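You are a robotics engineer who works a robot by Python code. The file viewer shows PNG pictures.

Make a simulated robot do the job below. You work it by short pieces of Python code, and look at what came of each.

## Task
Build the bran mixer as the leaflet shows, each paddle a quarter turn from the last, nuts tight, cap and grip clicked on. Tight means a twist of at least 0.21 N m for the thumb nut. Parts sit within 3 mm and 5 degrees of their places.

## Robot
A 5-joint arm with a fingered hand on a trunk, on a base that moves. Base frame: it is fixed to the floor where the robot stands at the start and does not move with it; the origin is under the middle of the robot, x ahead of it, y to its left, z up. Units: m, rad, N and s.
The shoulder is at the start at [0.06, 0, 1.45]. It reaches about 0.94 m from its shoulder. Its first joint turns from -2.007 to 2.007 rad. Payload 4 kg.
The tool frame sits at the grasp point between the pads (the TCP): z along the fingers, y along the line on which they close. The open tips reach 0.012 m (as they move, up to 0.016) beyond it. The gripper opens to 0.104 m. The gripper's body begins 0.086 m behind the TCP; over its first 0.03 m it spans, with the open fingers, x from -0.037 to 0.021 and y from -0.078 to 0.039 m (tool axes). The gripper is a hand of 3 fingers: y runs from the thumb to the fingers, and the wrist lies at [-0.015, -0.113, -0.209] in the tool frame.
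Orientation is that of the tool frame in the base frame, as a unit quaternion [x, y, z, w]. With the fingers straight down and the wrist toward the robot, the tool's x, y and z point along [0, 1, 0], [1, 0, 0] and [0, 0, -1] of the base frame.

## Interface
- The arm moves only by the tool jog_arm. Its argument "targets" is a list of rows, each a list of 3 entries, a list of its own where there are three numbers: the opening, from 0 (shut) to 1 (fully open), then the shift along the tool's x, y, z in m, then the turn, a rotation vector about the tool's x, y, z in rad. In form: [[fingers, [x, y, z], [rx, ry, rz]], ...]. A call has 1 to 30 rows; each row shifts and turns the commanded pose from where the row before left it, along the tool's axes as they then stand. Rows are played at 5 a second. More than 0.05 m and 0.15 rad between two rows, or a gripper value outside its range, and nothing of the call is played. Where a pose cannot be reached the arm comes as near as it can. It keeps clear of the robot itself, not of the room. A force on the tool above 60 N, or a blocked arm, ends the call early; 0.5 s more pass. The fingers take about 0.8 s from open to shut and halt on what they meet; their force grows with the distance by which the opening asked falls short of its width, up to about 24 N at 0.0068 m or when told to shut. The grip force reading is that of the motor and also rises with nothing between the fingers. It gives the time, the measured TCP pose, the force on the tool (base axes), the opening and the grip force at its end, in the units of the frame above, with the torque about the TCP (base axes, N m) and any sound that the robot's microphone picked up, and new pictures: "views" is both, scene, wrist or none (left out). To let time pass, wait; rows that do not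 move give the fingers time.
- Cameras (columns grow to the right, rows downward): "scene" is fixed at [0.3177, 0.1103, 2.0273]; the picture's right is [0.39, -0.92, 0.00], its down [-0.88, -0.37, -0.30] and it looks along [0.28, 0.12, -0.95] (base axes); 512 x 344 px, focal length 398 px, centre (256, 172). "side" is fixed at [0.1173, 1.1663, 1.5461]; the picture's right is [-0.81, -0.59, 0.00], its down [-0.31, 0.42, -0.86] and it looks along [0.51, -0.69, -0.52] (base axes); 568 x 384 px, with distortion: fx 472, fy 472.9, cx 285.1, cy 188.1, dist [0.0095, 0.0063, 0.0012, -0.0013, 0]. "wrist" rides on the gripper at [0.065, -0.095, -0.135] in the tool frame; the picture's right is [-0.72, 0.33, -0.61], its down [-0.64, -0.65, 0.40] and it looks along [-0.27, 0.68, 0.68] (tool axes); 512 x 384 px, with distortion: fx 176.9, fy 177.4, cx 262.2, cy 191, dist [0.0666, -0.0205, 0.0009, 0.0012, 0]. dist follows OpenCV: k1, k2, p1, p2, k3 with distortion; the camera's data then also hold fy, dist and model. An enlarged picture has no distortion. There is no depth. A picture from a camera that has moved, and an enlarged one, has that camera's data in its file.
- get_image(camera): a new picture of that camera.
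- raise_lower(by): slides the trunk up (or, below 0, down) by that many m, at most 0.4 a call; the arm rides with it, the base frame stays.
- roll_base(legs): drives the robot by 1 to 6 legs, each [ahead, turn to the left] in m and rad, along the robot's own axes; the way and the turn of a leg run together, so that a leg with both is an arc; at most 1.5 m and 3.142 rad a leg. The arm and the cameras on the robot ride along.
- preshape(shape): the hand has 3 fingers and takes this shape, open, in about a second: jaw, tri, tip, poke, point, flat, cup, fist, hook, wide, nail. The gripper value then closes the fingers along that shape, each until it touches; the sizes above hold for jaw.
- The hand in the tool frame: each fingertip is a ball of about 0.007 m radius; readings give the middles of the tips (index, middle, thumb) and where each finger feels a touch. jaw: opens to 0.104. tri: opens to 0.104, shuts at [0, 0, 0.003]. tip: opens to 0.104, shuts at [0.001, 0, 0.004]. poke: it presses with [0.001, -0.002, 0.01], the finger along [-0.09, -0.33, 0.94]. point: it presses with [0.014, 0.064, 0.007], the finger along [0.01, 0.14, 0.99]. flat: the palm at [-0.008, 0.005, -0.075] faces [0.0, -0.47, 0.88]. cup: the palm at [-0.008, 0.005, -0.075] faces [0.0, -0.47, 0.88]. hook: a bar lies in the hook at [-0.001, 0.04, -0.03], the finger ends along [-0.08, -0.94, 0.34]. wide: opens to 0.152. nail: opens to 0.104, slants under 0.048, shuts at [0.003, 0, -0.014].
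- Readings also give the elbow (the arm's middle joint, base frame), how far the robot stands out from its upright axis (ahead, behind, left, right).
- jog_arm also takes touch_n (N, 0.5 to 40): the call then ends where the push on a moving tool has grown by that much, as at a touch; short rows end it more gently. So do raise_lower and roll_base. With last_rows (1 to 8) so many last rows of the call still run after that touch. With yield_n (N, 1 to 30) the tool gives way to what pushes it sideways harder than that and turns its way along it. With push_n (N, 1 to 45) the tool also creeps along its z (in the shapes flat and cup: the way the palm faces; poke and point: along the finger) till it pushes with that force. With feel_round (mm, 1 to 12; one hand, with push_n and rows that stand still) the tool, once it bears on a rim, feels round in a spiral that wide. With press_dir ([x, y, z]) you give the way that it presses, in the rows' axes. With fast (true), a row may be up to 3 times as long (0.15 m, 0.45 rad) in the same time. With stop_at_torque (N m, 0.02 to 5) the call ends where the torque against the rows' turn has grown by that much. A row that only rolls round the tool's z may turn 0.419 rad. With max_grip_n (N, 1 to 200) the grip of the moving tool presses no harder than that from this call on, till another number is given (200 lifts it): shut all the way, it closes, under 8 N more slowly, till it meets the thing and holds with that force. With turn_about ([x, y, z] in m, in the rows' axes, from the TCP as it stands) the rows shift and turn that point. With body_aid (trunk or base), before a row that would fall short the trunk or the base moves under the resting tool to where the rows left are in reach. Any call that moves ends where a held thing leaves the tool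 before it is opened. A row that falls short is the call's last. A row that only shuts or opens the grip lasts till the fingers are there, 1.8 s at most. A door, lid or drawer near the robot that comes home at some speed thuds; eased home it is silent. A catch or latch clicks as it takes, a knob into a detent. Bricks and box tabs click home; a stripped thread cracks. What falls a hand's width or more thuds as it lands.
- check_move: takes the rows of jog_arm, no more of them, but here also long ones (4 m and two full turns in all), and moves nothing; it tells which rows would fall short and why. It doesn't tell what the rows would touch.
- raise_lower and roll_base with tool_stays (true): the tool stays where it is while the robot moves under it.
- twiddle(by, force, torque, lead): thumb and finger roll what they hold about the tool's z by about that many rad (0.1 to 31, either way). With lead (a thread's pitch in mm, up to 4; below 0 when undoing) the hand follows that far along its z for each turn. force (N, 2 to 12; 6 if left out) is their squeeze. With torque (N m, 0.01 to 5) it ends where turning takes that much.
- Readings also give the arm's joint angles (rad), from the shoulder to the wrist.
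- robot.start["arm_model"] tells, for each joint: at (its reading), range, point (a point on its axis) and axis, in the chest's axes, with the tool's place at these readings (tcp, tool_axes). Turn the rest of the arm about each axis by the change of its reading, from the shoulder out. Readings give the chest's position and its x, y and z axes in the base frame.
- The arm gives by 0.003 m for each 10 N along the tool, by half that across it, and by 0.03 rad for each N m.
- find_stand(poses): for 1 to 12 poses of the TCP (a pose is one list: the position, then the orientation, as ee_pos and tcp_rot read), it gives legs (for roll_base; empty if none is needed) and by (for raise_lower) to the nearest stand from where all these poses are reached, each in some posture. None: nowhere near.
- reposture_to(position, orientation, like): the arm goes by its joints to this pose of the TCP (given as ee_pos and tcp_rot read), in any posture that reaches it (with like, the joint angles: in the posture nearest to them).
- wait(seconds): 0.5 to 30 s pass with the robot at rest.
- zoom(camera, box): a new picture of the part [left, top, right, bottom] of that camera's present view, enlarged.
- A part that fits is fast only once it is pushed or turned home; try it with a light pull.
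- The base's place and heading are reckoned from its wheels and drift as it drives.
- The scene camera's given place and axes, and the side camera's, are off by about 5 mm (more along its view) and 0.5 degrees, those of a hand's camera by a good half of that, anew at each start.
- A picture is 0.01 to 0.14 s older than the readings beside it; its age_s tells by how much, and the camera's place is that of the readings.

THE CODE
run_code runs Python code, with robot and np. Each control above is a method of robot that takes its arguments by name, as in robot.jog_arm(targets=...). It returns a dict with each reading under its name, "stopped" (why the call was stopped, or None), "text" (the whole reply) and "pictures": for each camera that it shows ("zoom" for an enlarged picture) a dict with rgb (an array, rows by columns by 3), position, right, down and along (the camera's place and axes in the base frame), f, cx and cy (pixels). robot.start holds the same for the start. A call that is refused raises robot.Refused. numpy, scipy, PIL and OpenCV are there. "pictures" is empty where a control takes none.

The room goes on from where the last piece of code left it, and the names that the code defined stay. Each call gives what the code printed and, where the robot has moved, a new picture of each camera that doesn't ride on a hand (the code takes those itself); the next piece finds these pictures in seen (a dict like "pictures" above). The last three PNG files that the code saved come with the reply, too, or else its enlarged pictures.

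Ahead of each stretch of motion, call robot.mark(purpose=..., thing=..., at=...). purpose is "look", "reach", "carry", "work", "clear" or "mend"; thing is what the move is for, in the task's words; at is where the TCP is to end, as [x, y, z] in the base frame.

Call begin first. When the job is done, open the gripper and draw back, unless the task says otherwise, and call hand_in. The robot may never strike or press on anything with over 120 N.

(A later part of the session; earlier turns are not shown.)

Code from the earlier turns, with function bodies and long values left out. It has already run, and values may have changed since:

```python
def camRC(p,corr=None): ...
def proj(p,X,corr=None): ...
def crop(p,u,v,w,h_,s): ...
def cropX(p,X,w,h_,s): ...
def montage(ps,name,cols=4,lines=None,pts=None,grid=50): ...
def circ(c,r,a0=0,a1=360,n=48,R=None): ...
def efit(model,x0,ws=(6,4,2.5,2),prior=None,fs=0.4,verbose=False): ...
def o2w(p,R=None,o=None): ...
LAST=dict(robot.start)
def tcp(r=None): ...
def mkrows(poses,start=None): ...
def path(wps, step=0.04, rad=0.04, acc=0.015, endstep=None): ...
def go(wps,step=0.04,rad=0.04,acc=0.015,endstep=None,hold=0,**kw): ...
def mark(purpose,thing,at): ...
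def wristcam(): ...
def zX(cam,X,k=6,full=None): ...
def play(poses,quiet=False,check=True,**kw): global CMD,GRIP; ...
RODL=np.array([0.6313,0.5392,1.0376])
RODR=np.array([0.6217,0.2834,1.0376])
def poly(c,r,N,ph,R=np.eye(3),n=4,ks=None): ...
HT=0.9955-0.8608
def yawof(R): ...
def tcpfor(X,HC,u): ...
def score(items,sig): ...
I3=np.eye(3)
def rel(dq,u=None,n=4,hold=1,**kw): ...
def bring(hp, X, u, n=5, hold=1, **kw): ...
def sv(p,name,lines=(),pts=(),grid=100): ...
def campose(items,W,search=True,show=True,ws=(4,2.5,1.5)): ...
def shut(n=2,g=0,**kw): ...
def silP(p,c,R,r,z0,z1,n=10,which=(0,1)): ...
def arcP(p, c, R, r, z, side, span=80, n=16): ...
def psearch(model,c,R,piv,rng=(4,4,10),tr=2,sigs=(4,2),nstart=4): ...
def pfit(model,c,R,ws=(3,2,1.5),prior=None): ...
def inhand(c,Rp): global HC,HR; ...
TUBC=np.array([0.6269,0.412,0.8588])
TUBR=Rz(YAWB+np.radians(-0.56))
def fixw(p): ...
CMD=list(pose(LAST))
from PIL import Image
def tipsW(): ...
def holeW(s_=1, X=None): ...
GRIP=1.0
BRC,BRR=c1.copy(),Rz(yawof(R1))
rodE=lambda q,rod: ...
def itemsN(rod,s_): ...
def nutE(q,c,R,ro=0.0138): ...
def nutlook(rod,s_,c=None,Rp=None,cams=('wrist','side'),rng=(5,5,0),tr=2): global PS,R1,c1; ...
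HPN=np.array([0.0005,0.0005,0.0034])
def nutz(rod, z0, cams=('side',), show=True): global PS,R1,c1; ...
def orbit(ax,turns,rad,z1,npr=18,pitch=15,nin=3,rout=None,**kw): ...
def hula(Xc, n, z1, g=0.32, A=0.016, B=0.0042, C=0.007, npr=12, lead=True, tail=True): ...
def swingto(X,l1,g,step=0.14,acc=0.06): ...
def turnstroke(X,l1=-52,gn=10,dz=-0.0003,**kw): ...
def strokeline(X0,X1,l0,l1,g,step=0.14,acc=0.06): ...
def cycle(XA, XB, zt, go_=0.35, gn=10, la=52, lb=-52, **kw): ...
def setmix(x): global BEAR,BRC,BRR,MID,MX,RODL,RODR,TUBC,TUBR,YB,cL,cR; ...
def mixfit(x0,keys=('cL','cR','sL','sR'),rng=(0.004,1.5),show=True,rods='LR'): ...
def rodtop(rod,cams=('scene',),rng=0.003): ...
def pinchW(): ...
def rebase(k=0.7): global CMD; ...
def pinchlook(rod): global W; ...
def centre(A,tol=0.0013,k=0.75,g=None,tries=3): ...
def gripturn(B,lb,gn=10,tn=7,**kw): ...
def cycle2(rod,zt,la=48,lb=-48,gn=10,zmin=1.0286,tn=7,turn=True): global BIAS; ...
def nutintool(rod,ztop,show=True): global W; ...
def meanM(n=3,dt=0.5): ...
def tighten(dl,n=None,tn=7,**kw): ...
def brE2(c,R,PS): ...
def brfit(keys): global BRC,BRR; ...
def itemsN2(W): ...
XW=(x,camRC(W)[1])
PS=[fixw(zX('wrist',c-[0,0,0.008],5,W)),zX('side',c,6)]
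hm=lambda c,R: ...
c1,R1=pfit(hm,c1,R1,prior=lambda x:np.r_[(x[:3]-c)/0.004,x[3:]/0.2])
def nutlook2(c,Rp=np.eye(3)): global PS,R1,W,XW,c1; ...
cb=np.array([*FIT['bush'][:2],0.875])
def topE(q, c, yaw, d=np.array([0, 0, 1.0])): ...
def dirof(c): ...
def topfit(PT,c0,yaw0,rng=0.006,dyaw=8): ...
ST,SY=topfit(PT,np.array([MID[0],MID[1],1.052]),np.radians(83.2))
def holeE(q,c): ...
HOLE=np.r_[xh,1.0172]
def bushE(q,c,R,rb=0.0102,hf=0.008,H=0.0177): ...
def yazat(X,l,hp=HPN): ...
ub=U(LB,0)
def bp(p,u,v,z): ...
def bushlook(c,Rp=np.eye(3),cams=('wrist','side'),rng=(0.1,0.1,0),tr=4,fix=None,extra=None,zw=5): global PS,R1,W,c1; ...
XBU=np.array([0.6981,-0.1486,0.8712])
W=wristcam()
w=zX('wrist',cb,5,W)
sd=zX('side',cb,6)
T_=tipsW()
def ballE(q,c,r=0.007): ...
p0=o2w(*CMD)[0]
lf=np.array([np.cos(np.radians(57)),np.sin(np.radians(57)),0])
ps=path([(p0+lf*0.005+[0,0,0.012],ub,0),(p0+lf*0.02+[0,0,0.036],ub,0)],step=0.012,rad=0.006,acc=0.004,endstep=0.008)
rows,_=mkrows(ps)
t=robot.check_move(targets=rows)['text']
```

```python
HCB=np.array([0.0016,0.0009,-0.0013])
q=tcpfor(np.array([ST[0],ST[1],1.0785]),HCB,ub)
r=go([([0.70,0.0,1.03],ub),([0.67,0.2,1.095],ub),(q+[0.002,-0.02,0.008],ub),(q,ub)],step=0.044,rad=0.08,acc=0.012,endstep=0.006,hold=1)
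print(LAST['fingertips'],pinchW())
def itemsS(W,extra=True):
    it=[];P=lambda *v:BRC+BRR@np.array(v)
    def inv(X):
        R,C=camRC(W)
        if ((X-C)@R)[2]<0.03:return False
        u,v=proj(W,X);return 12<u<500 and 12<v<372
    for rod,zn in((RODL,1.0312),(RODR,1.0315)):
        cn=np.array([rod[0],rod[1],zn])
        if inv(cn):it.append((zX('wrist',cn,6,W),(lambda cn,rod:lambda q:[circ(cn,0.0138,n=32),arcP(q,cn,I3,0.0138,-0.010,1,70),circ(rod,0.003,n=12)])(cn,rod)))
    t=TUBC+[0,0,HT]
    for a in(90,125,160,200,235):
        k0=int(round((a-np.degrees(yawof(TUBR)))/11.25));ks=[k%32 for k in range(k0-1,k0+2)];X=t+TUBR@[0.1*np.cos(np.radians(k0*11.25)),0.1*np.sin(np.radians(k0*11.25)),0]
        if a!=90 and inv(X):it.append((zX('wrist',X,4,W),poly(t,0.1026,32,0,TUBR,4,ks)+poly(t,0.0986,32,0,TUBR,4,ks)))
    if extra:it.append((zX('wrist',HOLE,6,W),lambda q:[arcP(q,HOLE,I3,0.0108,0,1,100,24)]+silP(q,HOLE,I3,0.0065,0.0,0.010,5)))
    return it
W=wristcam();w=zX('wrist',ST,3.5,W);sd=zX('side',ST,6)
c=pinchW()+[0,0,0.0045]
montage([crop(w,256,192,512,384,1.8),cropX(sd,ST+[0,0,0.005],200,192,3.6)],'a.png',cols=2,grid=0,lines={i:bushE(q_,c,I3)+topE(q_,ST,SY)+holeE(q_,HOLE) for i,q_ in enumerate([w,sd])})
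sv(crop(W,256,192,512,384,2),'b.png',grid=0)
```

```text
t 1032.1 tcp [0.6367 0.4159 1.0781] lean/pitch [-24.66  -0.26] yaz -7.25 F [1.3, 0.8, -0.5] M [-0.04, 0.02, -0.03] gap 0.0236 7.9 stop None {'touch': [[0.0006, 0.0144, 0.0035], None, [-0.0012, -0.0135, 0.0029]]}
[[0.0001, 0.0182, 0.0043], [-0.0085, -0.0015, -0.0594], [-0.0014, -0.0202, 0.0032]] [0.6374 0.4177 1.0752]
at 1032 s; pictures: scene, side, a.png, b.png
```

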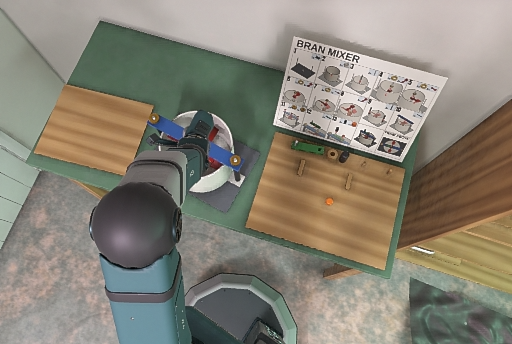

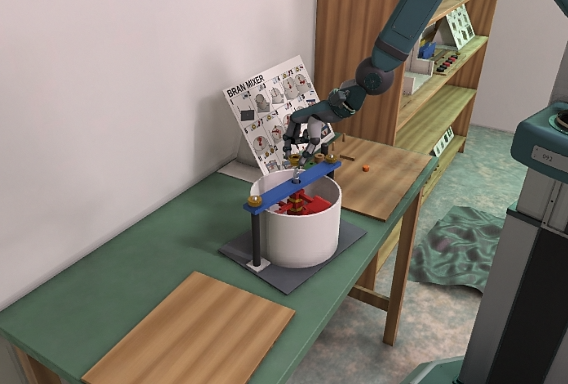

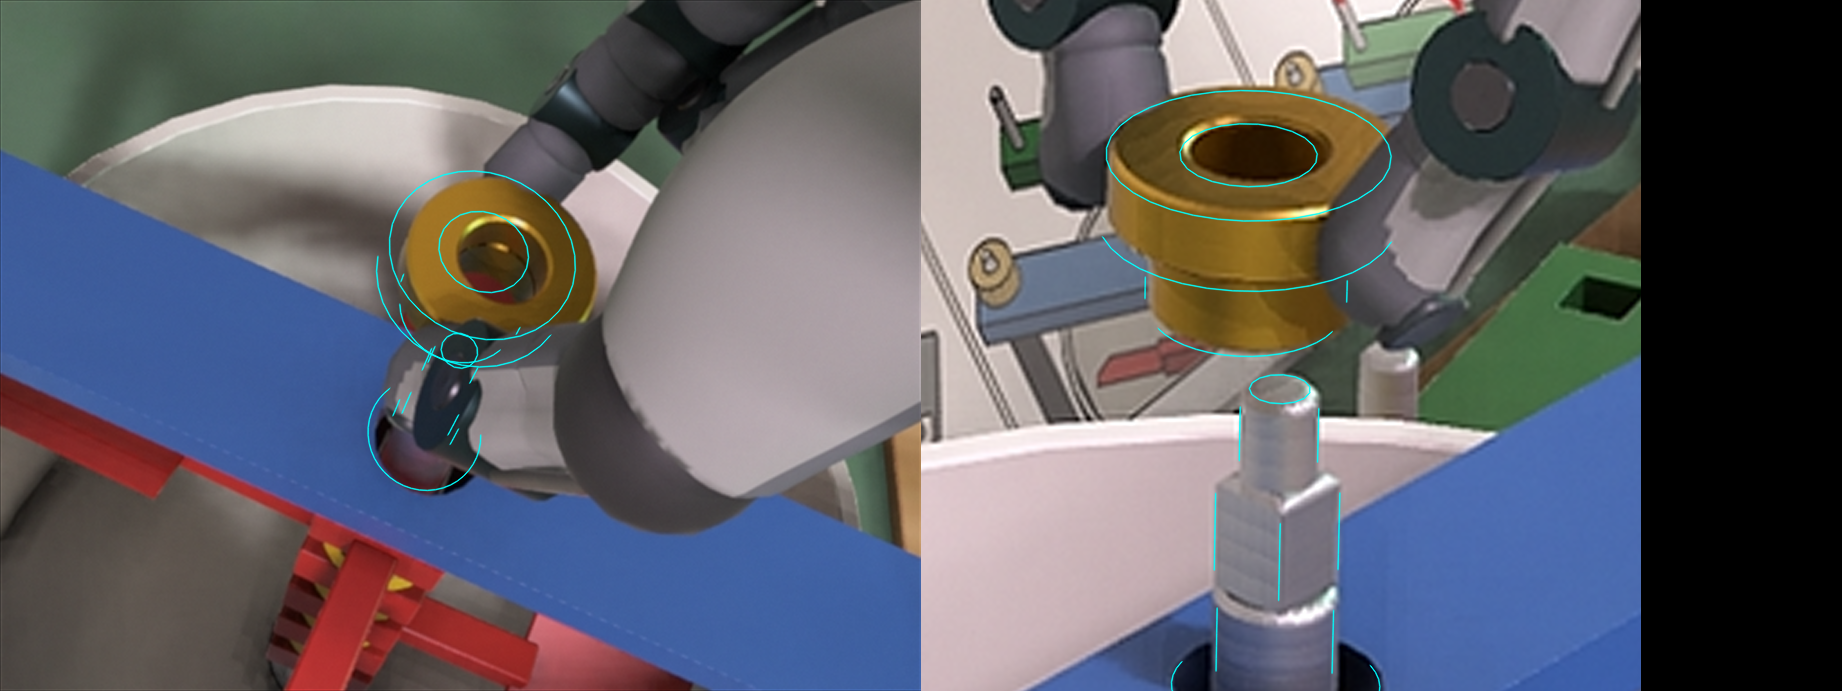

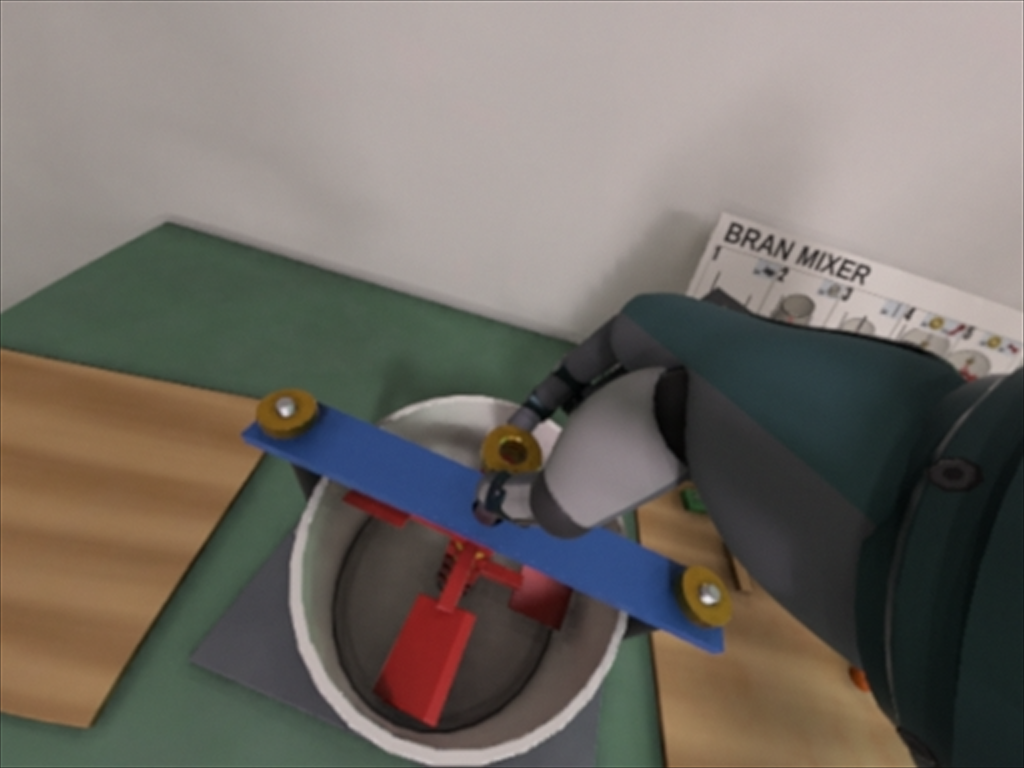

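```python
def bushlook2(c,Rp=np.eye(3),rng=(5,5,0),extra=False):
    global W,PS,c1,R1,XW
    W=wristcam();x=campose(itemsS(W,extra),W,search=2,show=True);XW=(x,camRC(W)[1]);Image.open('a.png').save('b.png')
    PS=[fixw(zX('wrist',c-[0,0,0.015],4.5,W)),zX('side',c,6)]
    hm=lambda c,R:[(q,Q) for q in PS for Q in bushE(q,c,R,rb=0.0103)]
    c1,R1=psearch(hm,c,Rp,c,rng=rng,tr=2,nstart=2);c1,R1=pfit(hm,c1,R1,prior=lambda x:np.r_[(x[:3]-c)/0.004,x[3:]/0.2])
    ims=[crop(q,256,192,512,384,1.8) if q['cam']=='wrist' else cropX(q,c1-[0,0,0.015],230,192,3.6) for q in PS]
    montage(ims,'a.png',cols=2,lines={i:bushE(q,c1,R1,rb=0.0103)+topE(q,ST,SY)+holeE(q,HOLE) for i,q in enumerate(PS)},grid=0)
    b=c1-0.0177*R1[:,2];print('bush top',c1.round(4),'bottom-ST',((b-ST)*1000).round(2),'bottom-HOLE',((b-HOLE)*1000).round(2),'tilt',np.degrees(R1[:2,2]).round(2));return b
b=bushlook2(pinchW()+[0,-0.001,0.0045])
```

```text
med res px 0.58 inl 0.57
camera shift mm [-2.7569  5.9848 -1.9558] rot deg [-0.8428 -1.0576 -0.3861]
med res px 0.34 inl 0.69
bush top [0.6358 0.418  1.0809] bottom-ST [ 1.4   3.58 10.61] bottom-HOLE [ 1.04  4.44 45.99] tilt [-1.59 -1.57]
at 1032 s; pictures: b.png, a.png
```

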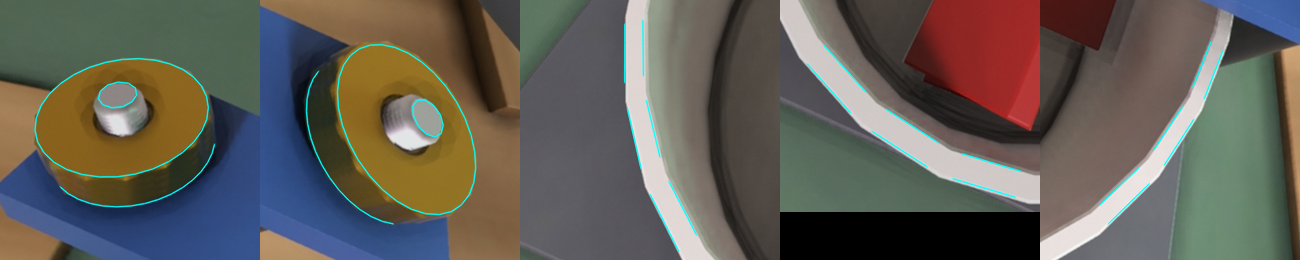

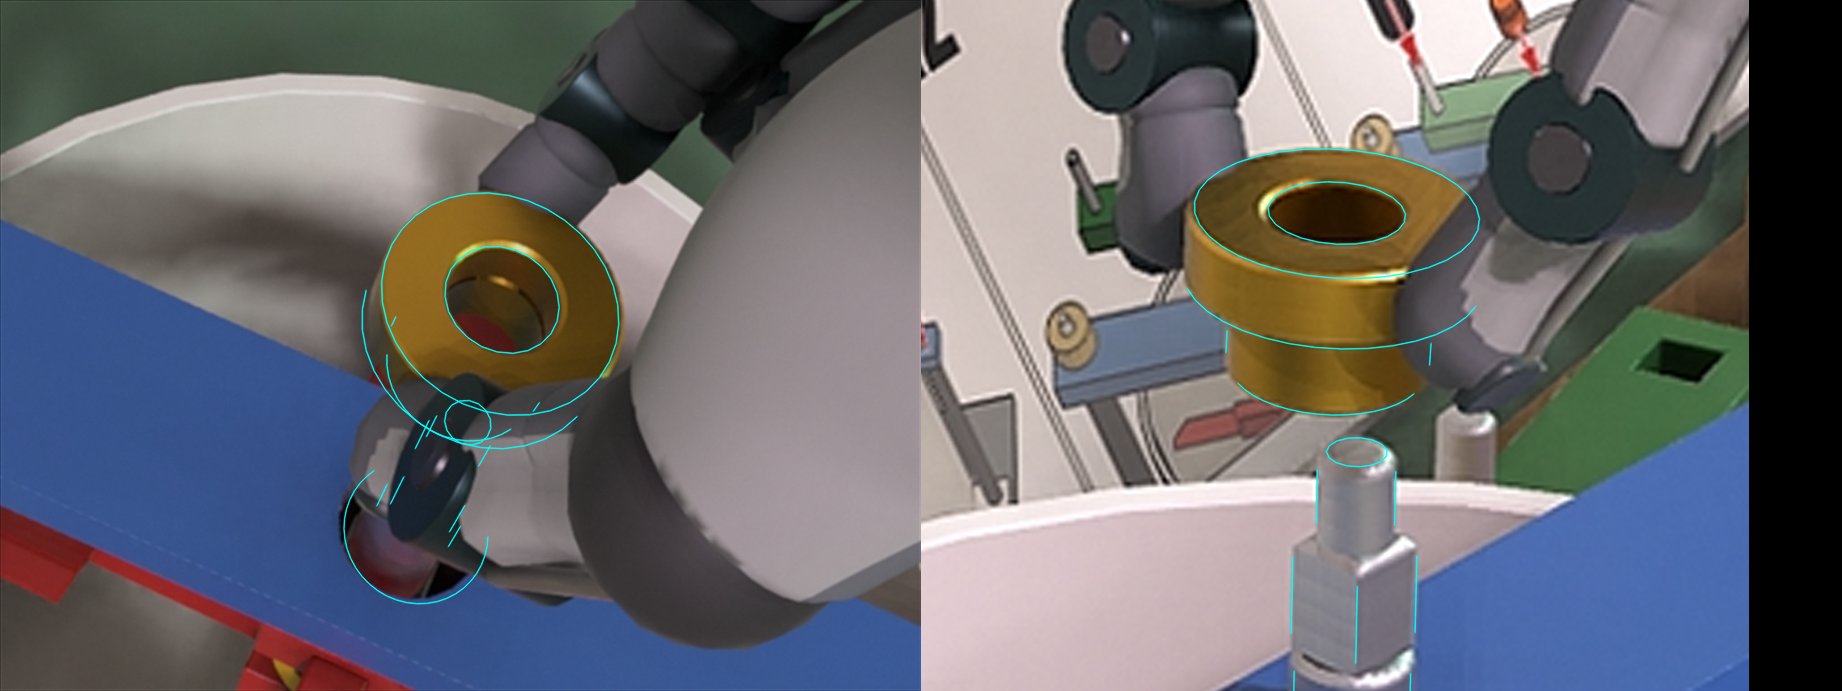

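```python
p_=tcp()[0]
r=rel([-0.0012,-0.0028,-0.005],n=2,hold=0)
print(pinchW())
r=rel([0,0,-0.011],n=3,hold=1,touch_n=2.5)
print(pinchW())
b=bushlook2(c1+(tcp()[0]-p_),R1,extra=True)
```

```text
t 1033.0 tcp [0.6343 0.4122 1.0718] lean/pitch [-24.74  -0.27] yaz -7.58 F [0.3, 0.3, 0.0] M [0.01, -0.01, -0.01] gap 0.0234 7.4 stop None {'touch': [[-0.0003, 0.0135, 0.004], None, [-0.0002, -0.0135, 0.0031]]}
[0.635  0.414  1.0689]
t 1034.1 tcp [0.6338 0.4123 1.0619] lean/pitch [-24.74  -0.27] yaz -7.58 F [0.6, 0.9, -0.1] M [-0.02, 0.02, 0.02] gap 0.0234 8.2 stop None {'touch': [[0.0001, 0.0141, 0.0043], None, [0.0, -0.0141, 0.003]]}
[0.6345 0.4141 1.059 ]
med res px 0.45 inl 0.61
camera shift mm [-1.6261  5.7665 -3.5679] rot deg [-0.7707 -0.9975 -0.4978]
med res px 0.35 inl 0.69
bush top [0.6335 0.4144 1.0645] bottom-ST [-1.05 -0.04 -5.73] bottom-HOLE [-1.4   0.82 29.65] tilt [-1.11 -1.68]
at 1034 s; pictures: scene, side, b.png, a.png
```

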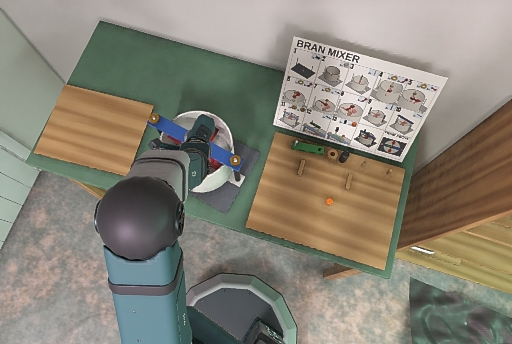

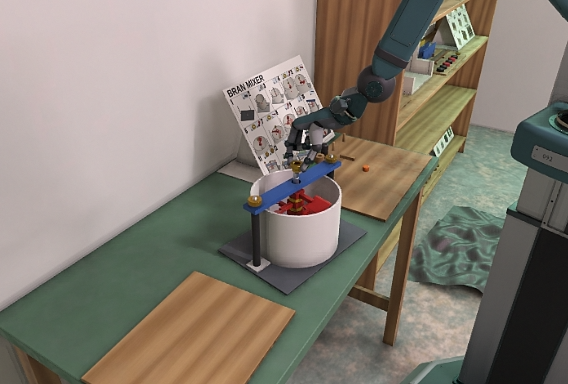

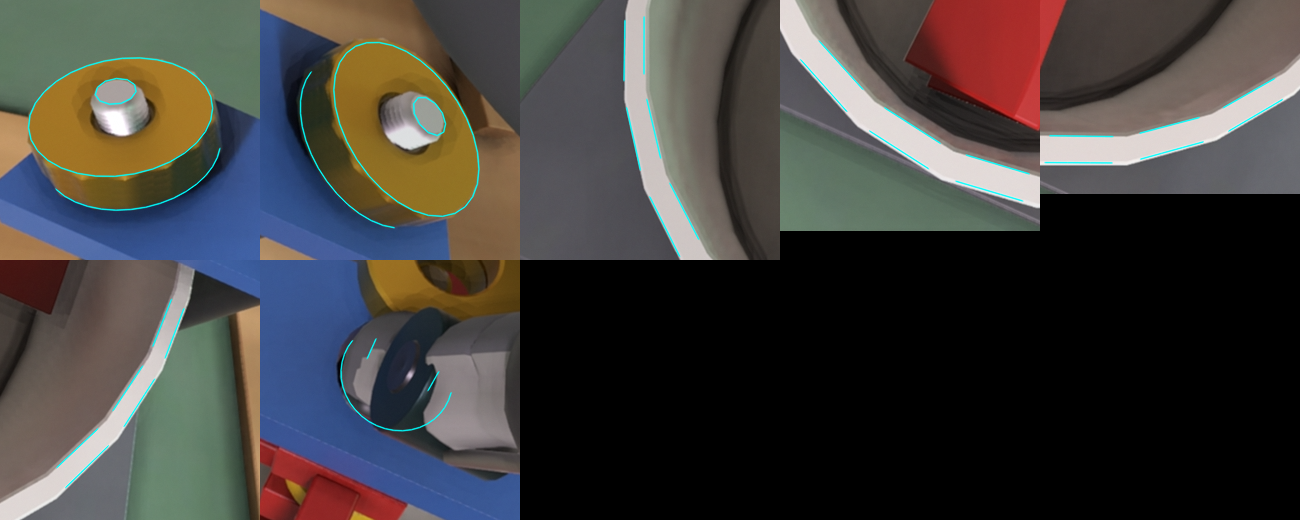

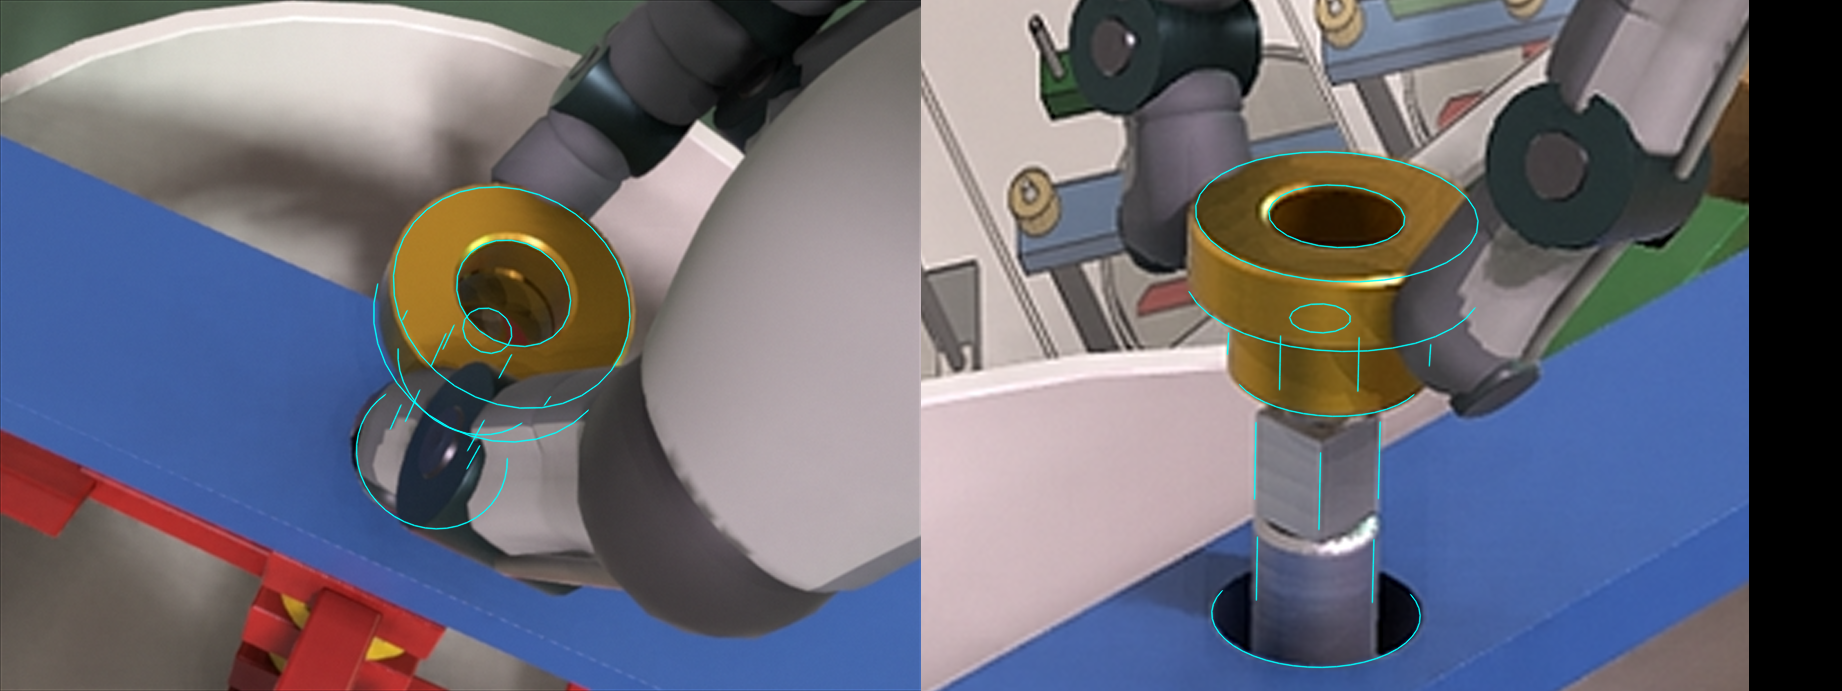

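```python
p_=tcp()[0]
pc,Rc=o2w(*CMD);u_=Rc.T@[0,0,-1.]
ps=path([(pc+[0.0008,0.0003,-0.003],u_),(pc+[0.0011,-0.0001,-0.0265],u_)],step=0.005,rad=0.002,acc=0.002,endstep=0.002)
r=play(ps+[ps[-1]],touch_n=2.5)
print(pinchW())
b=bushlook2(c1+(tcp()[0]-p_),R1)
```

```text
t 1035.9 tcp [0.6363 0.4127 1.0353] lean/pitch [-24.72  -0.29] yaz -7.5 F [-0.2, 0.0, -0.4] M [0.01, -0.01, -0.03] gap 0.0234 7.6 stop None {'touch': [[0.0, 0.014, 0.0042], None, [0.0002, -0.0133, 0.0029]]}
[0.637  0.4145 1.0324]
med res px 0.25 inl 0.71
camera shift mm [ 1.4549  2.8292 -1.3248] rot deg [-0.3111 -0.3614 -0.097 ]
med res px 0.36 inl 0.7
bush top [0.6364 0.4141 1.0375] bottom-ST [  2.11  -0.24 -32.72] bottom-HOLE [1.75 0.62 2.66] tilt [-1.86 -1.82]
at 1036 s; pictures: scene, side, b.png, a.png
```

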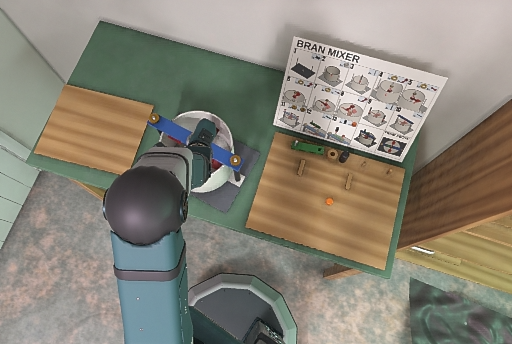

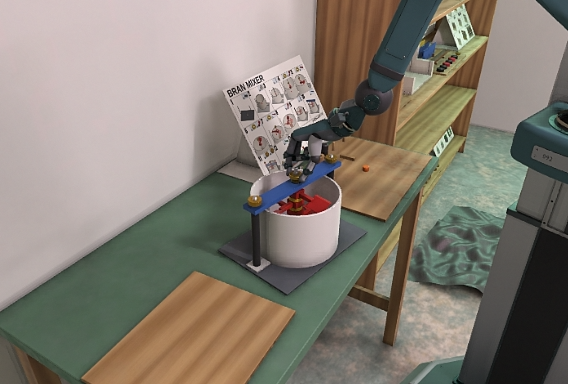

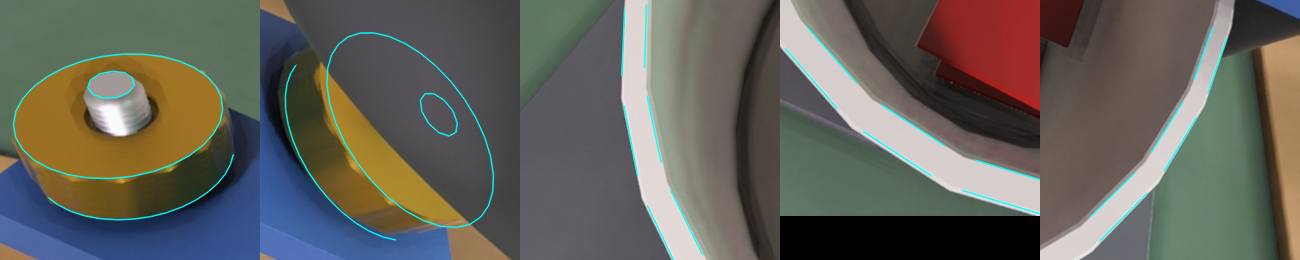

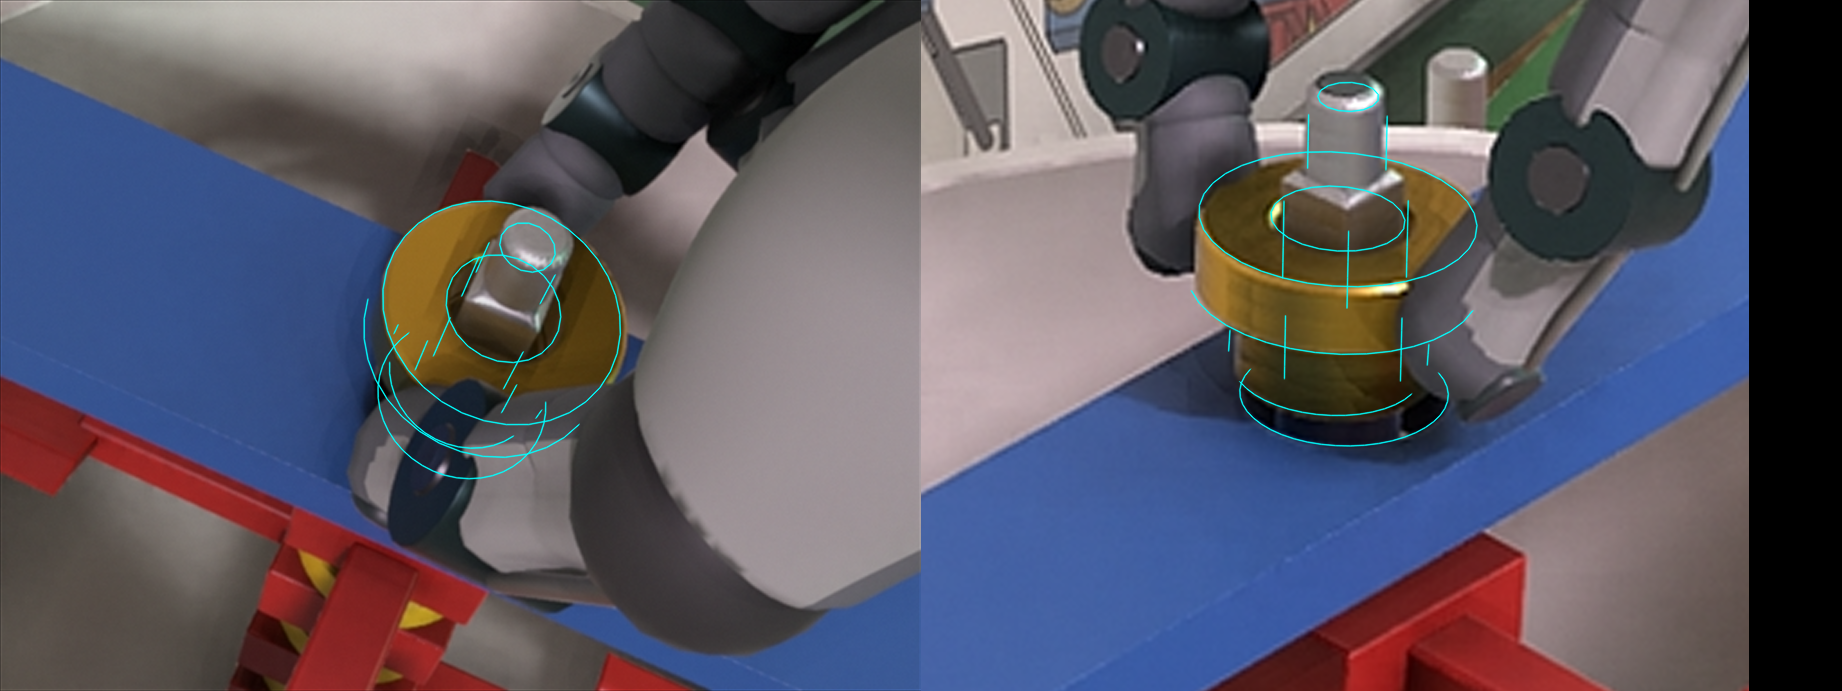

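```python
p_=tcp()[0]
r=rel([-0.001,-0.0002,-0.0008],n=1,hold=1)
print(pinchW())
r=rel([0,0,-0.0052],n=3,hold=0,touch_n=2)
print(pinchW())
b=bushlook2(c1+(tcp()[0]-p_),R1)
```

```text
t 1036.5 tcp [0.6346 0.4107 1.0345] lean/pitch [-24.72  -0.29] yaz -7.5 F [-0.2, -0.5, -0.7] M [0.0, 0.01, 0.01] gap 0.0234 8.4 stop None {'touch': [[0.0005, 0.0143, 0.0038], None, [-0.0009, -0.0143, 0.0035]]}
[0.6353 0.4125 1.0316]
t 1037.8 tcp [0.6354 0.4125 1.0335] lean/pitch [-24.72  -0.29] yaz -7.5 F [-0.8, 1.0, -0.1] M [-0.01, 0.02, -0.02] gap 0.0216 7.6 stop stopped in row 3: the force on the tool changed by as much as was asked; the commanded pose now lies on the row's line, as far along as the tool got {'touch': [[0.0011, 0.0137, 0.0037], None, [-0.0004, -0.0143, 0.003]]}
[0.6361 0.4143 1.0306]
med res px 0.27 inl 0.69
camera shift mm [ 2.11    2.0592 -2.6732] rot deg [-0.271  -0.3118 -0.2042]
med res px 0.35 inl 0.65
bush top [0.6352 0.4144 1.0352] bottom-ST [  2.22  -1.47 -34.95] bottom-HOLE [ 1.86 -0.61  0.43] tilt [-6.29  2.94]
at 1038 s; pictures: scene, side, b.png, a.png
```

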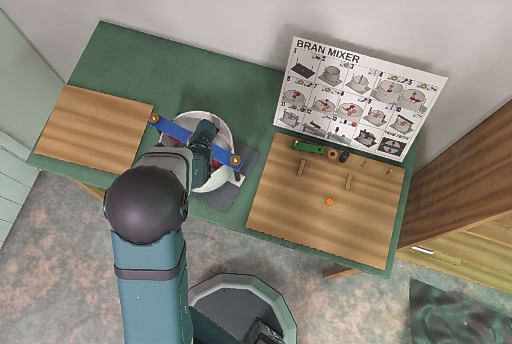

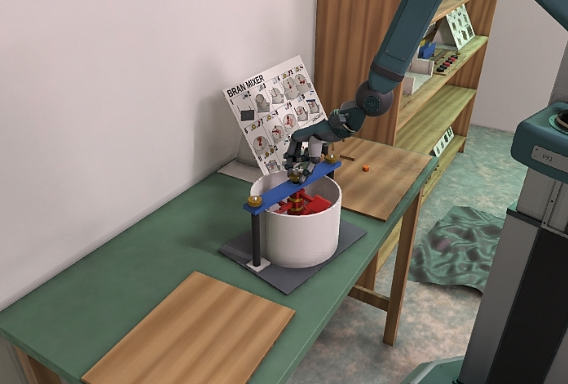

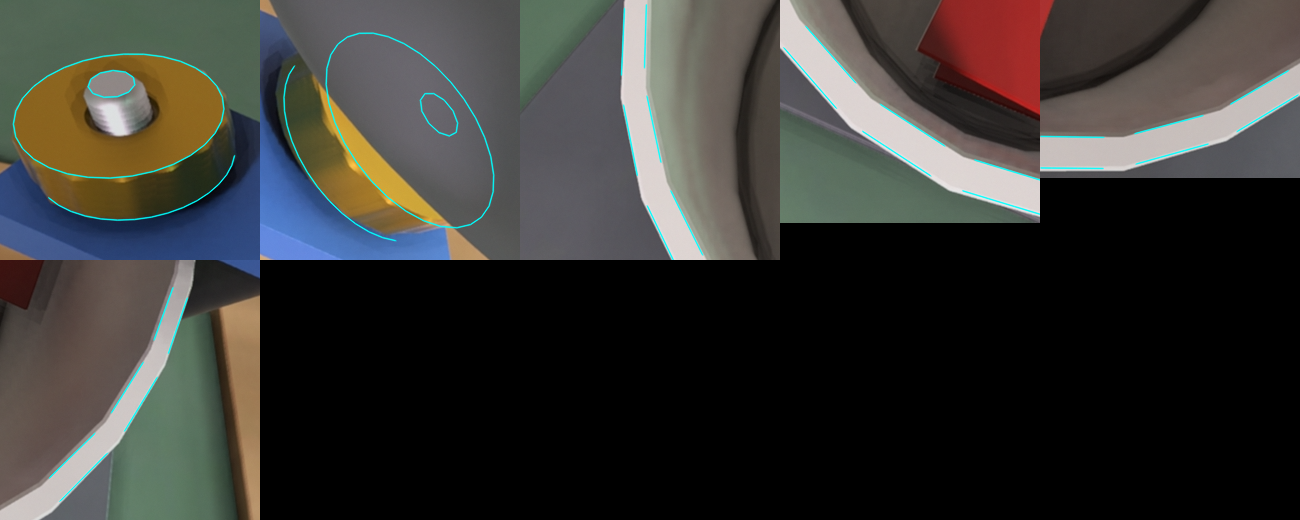

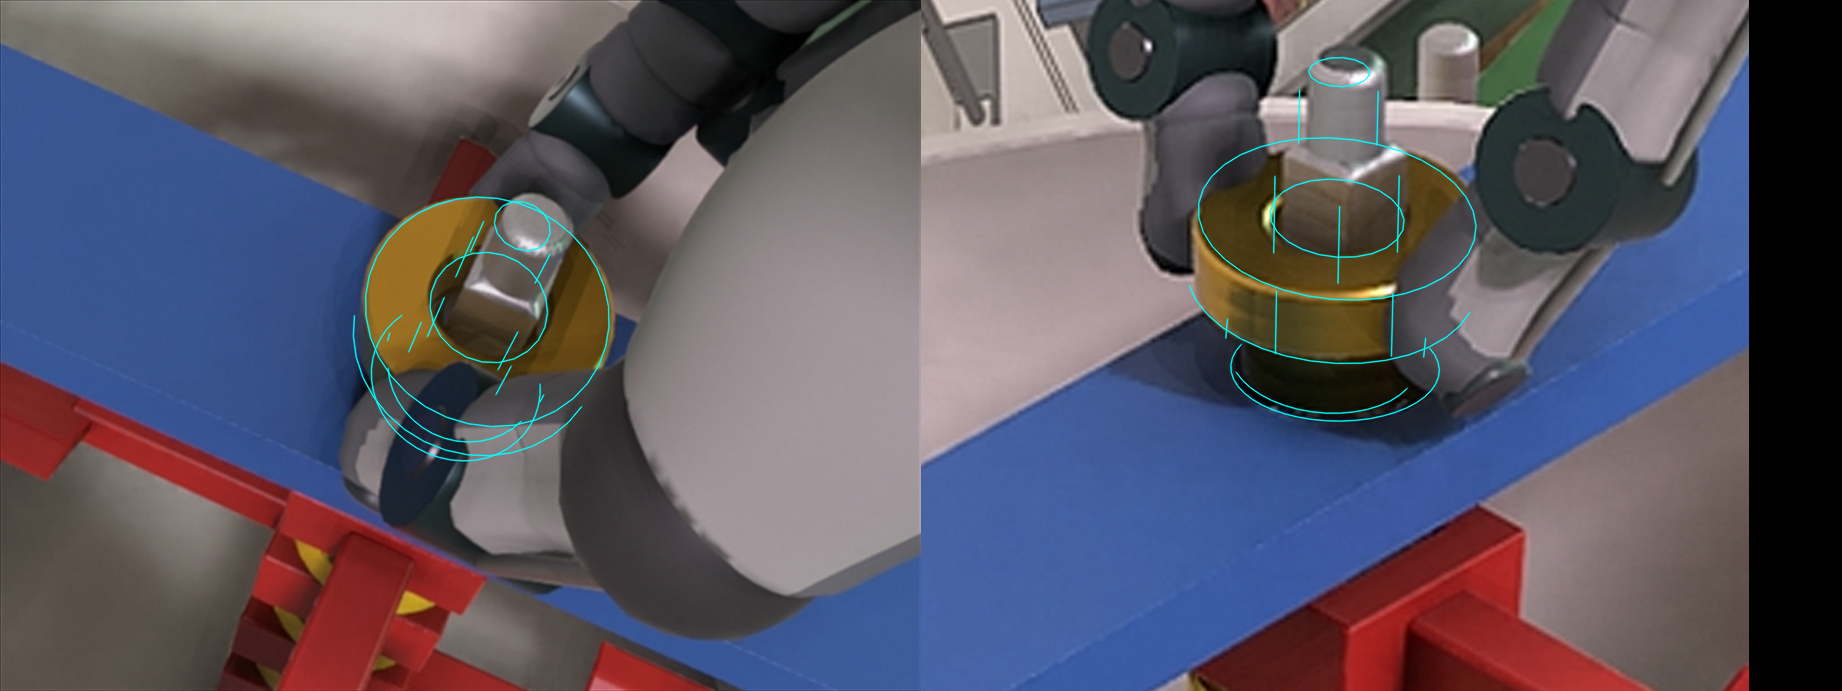

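```python
p_=tcp()[0]
r=rel([-0.0014,0.0006,0.001],n=2,hold=1)
print(pinchW())
b=bushlook2(c1+(tcp()[0]-p_),R1)
```

```text
t 1038.4 tcp [0.6344 0.4124 1.0337] lean/pitch [-24.74  -0.3 ] yaz -7.42 F [0.8, -0.4, 0.4] M [0.05, -0.04, 0.02] gap 0.0216 8.4 stop None {'touch': [[0.001, 0.0147, 0.0033], None, [0.0001, -0.014, 0.0038]]}
[0.6351 0.4142 1.0308]
med res px 0.28 inl 0.68
camera shift mm [ 0.658   1.5396 -2.7555] rot deg [-0.3362 -0.3804 -0.22  ]
med res px 0.44 inl 0.64
bush top [0.6341 0.4147 1.0355] bottom-ST [  1.37  -0.17 -34.65] bottom-HOLE [1.01 0.68 0.74] tilt [-7.11 -0.29]
at 1039 s; pictures: scene, side, b.png, a.png
```

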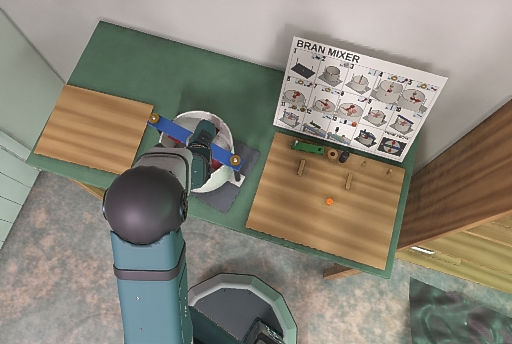

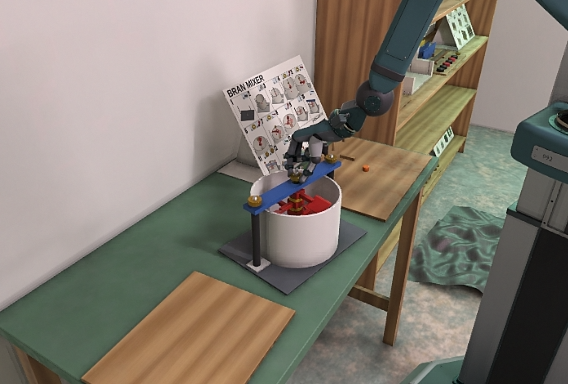

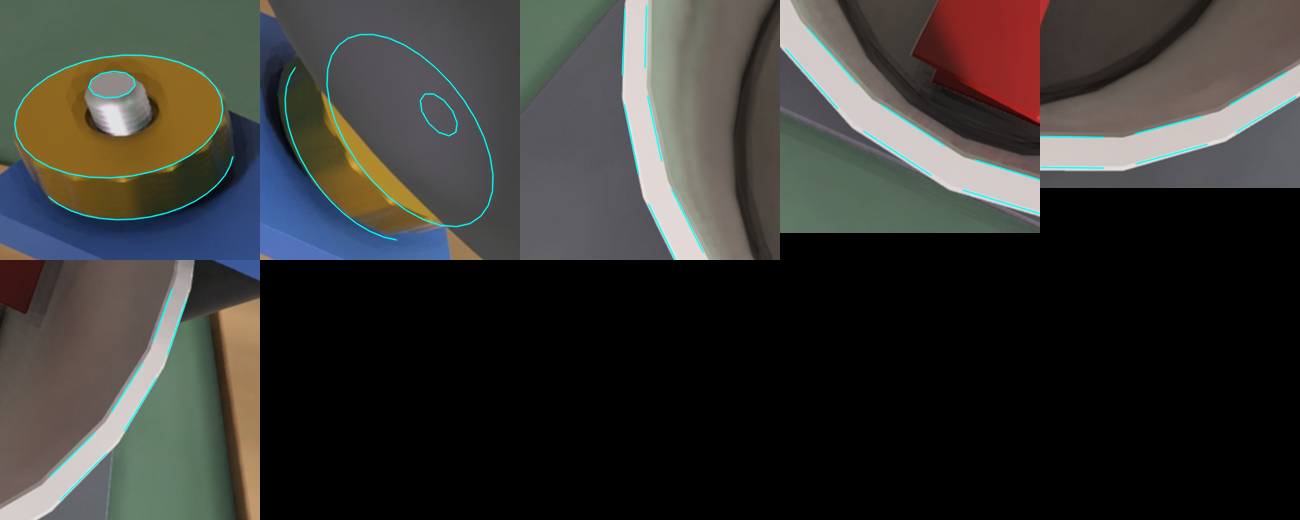

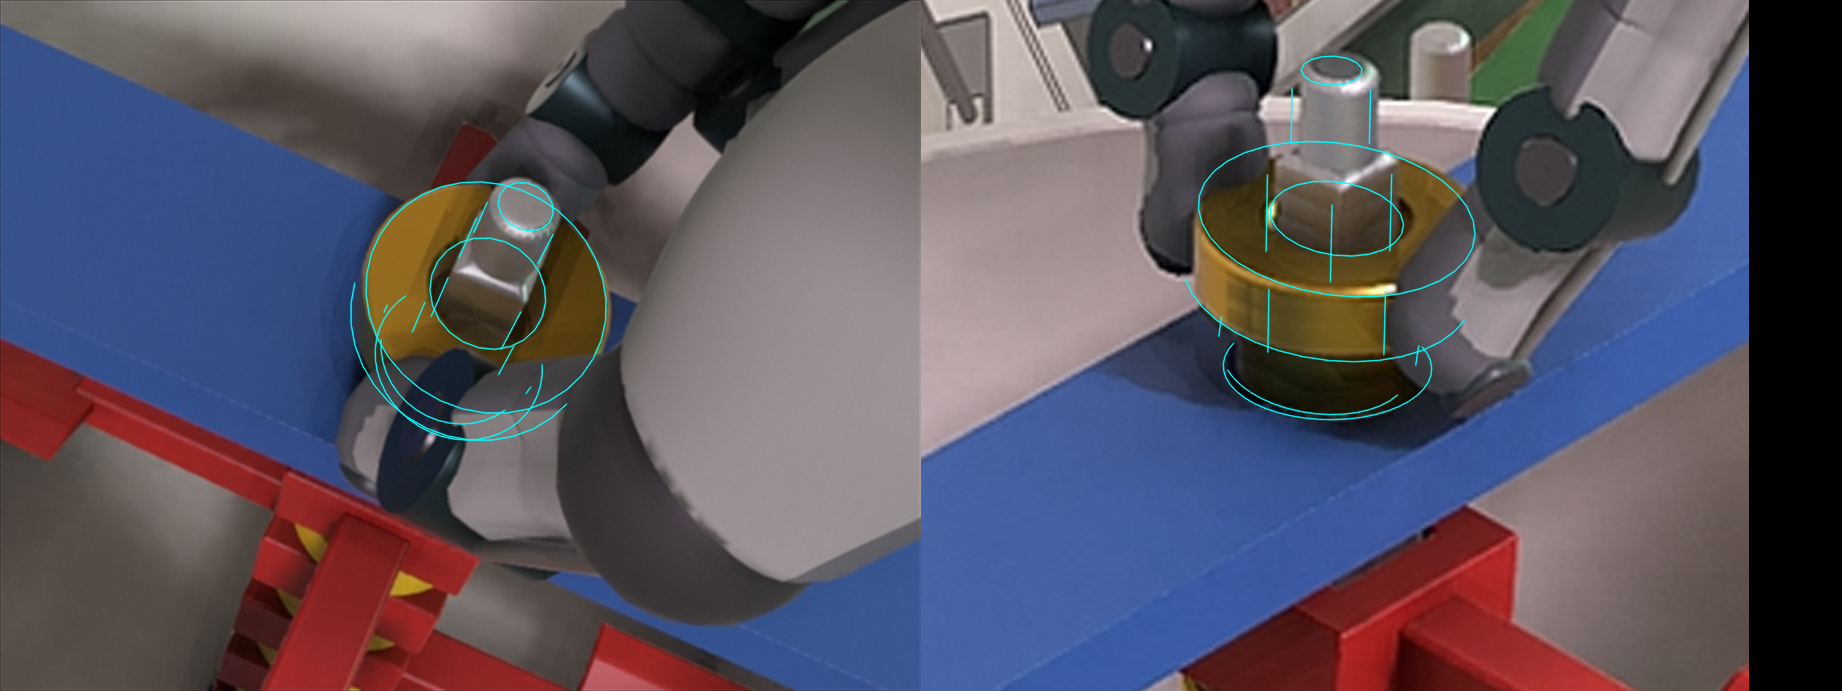

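```python
sd=zX('side',HOLE,6);q_=cropX(sd,HOLE+[0,0,0.01],130,120,7);q_['rgb']=(255*(q_['rgb']/255.)**0.65).astype(np.uint8)
cc=np.array([HOLE[0],HOLE[1],1.0352])
montage([q_,q_],'a.png',cols=2,lines={1:bushE(q_,cc,I3,rb=0.0103)+holeE(q_,HOLE)},grid=0)
```

```text
at 1039 s; pictures: a.png
```

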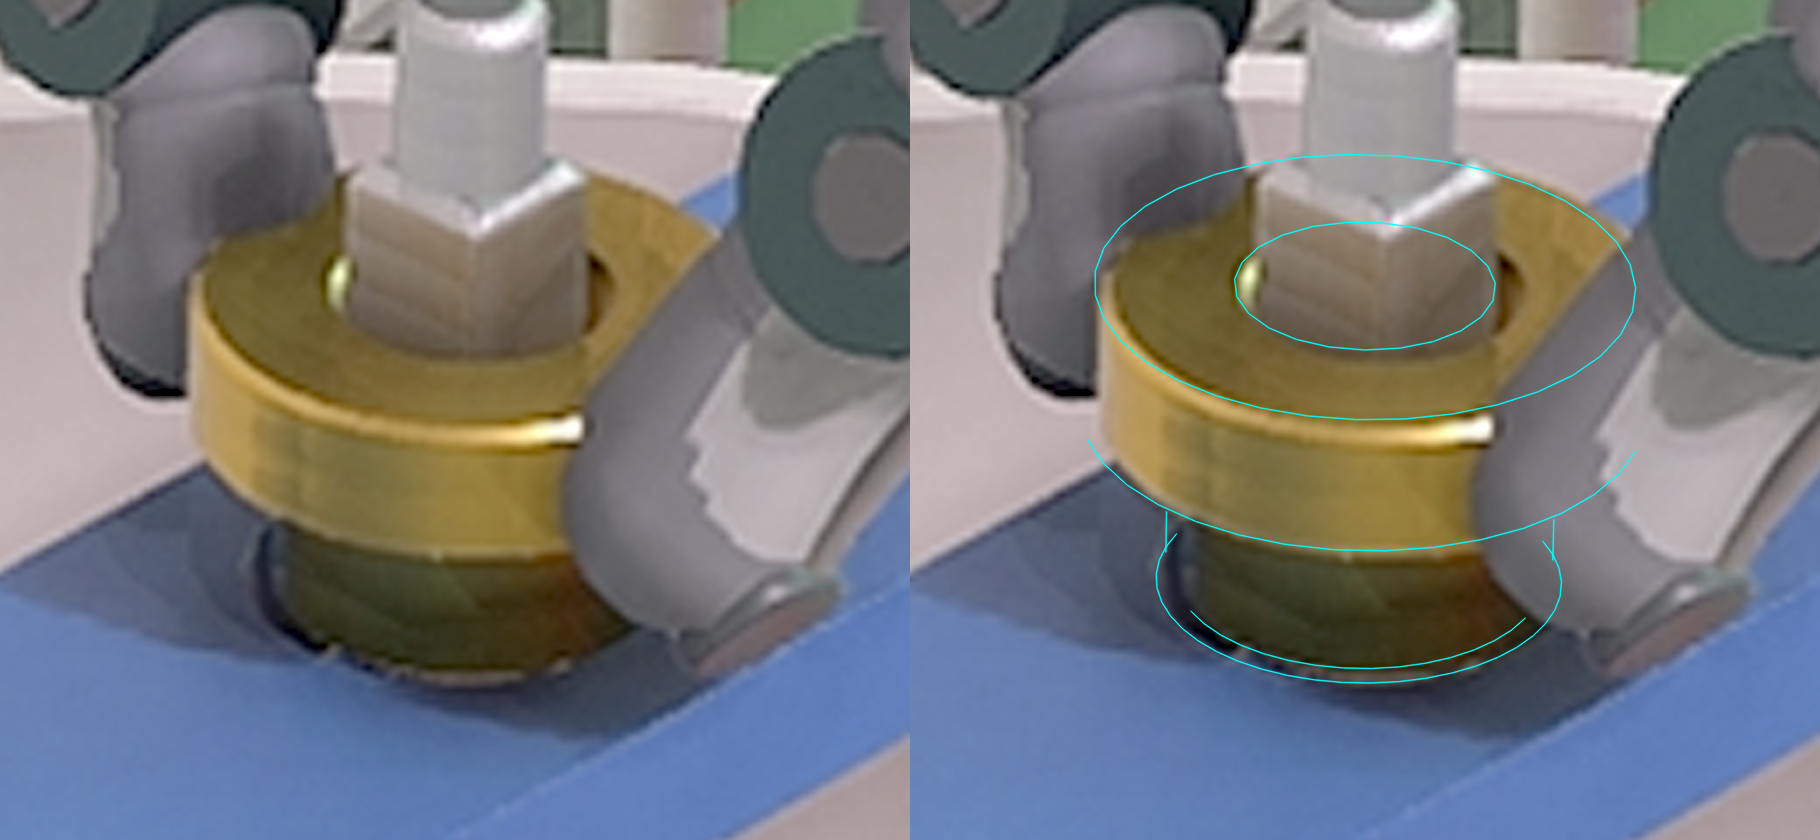

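```python
def bushE2(q,c):
    return [arcP(q,c,I3,0.0143,0,1,100,24),arcP(q,c,I3,0.0072,0,1,100,16),arcP(q,c,I3,0.015,-0.0077,1,75),arcP(q,c,I3,0.0096,-0.0177,1,60)]+silP(q,c,I3,0.015,-0.0065,-0.0012,4)
def bushlevel(c):
    global PS,c1,W,XW
    W=wristcam();x=campose(itemsS(W,False),W,search=2,show=False);XW=(x,camRC(W)[1])
    sd=zX('side',HOLE,6);w=fixw(zX('wrist',c,5,W));PS=[w,sd]
    m=lambda c:[(sd,Q) for Q in bushE2(sd,c)]+[(w,circ(c,0.0148,n=36))]
    g=np.arange(-0.002,0.0021,0.0005)
    G=max((score([(sd,np.concatenate(bushE2(sd,c+[a,b,d])),1),(w,circ(c+[a,b,d],0.0148,n=36),1)],1.5),a,b,d) for a in g for b in g for d in g[::2])
    c1=efit(m,c+G[1:],ws=(2,1.5),verbose=True)
    q_=cropX(sd,HOLE+[0,0,0.01],130,100,7);q_['rgb']=(255*(q_['rgb']/255.)**0.65).astype(np.uint8)
    montage([crop(w,256,192,512,384,1.8),q_],'a.png',cols=2,lines={0:[circ(c1,0.0148)],1:bushE2(q_,c1)+holeE(q_,HOLE)},grid=0)
    print('bush top',c1.round(4),'- hole',((c1-HOLE)*1000).round(2))
bushlevel(np.array([0.6342,0.4142,1.0352]))
Image.open('a.png').save('b.png')
d=HOLE-c1;d[2]=0
r=rel(0.7*d,n=1,hold=1);print(pinchW())
bushlevel(c1+d)
```

```text
med res px 0.3 inl 0.68
camera shift mm [ 1.3967  0.9452 -2.4889] rot deg [-0.2111 -0.1543 -0.1094]
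med res px 0.42 inl 0.66
bush top [0.6338 0.4146 1.0355] - hole [-1.42  0.49 18.32]
t 1039.0 tcp [0.6344 0.4115 1.0329] lean/pitch [-24.72  -0.29] yaz -7.5 F [0.5, -0.2, -1.1] M [0.0, 0.0, -0.05] gap 0.0216 7.8 stop None {'touch': [[0.0018, 0.0141, 0.0045], None, [0.0, -0.0135, 0.0025]]}
[0.6351 0.4133 1.03  ]
med res px 0.24 inl 0.71
camera shift mm [ 0.4806  2.8289 -2.1076] rot deg [-0.25   -0.3508 -0.2971]
med res px 0.47 inl 0.65
bush top [0.6345 0.4138 1.0357] - hole [-0.78 -0.27 18.47]
at 1039 s; pictures: scene, side, b.png, a.png
```

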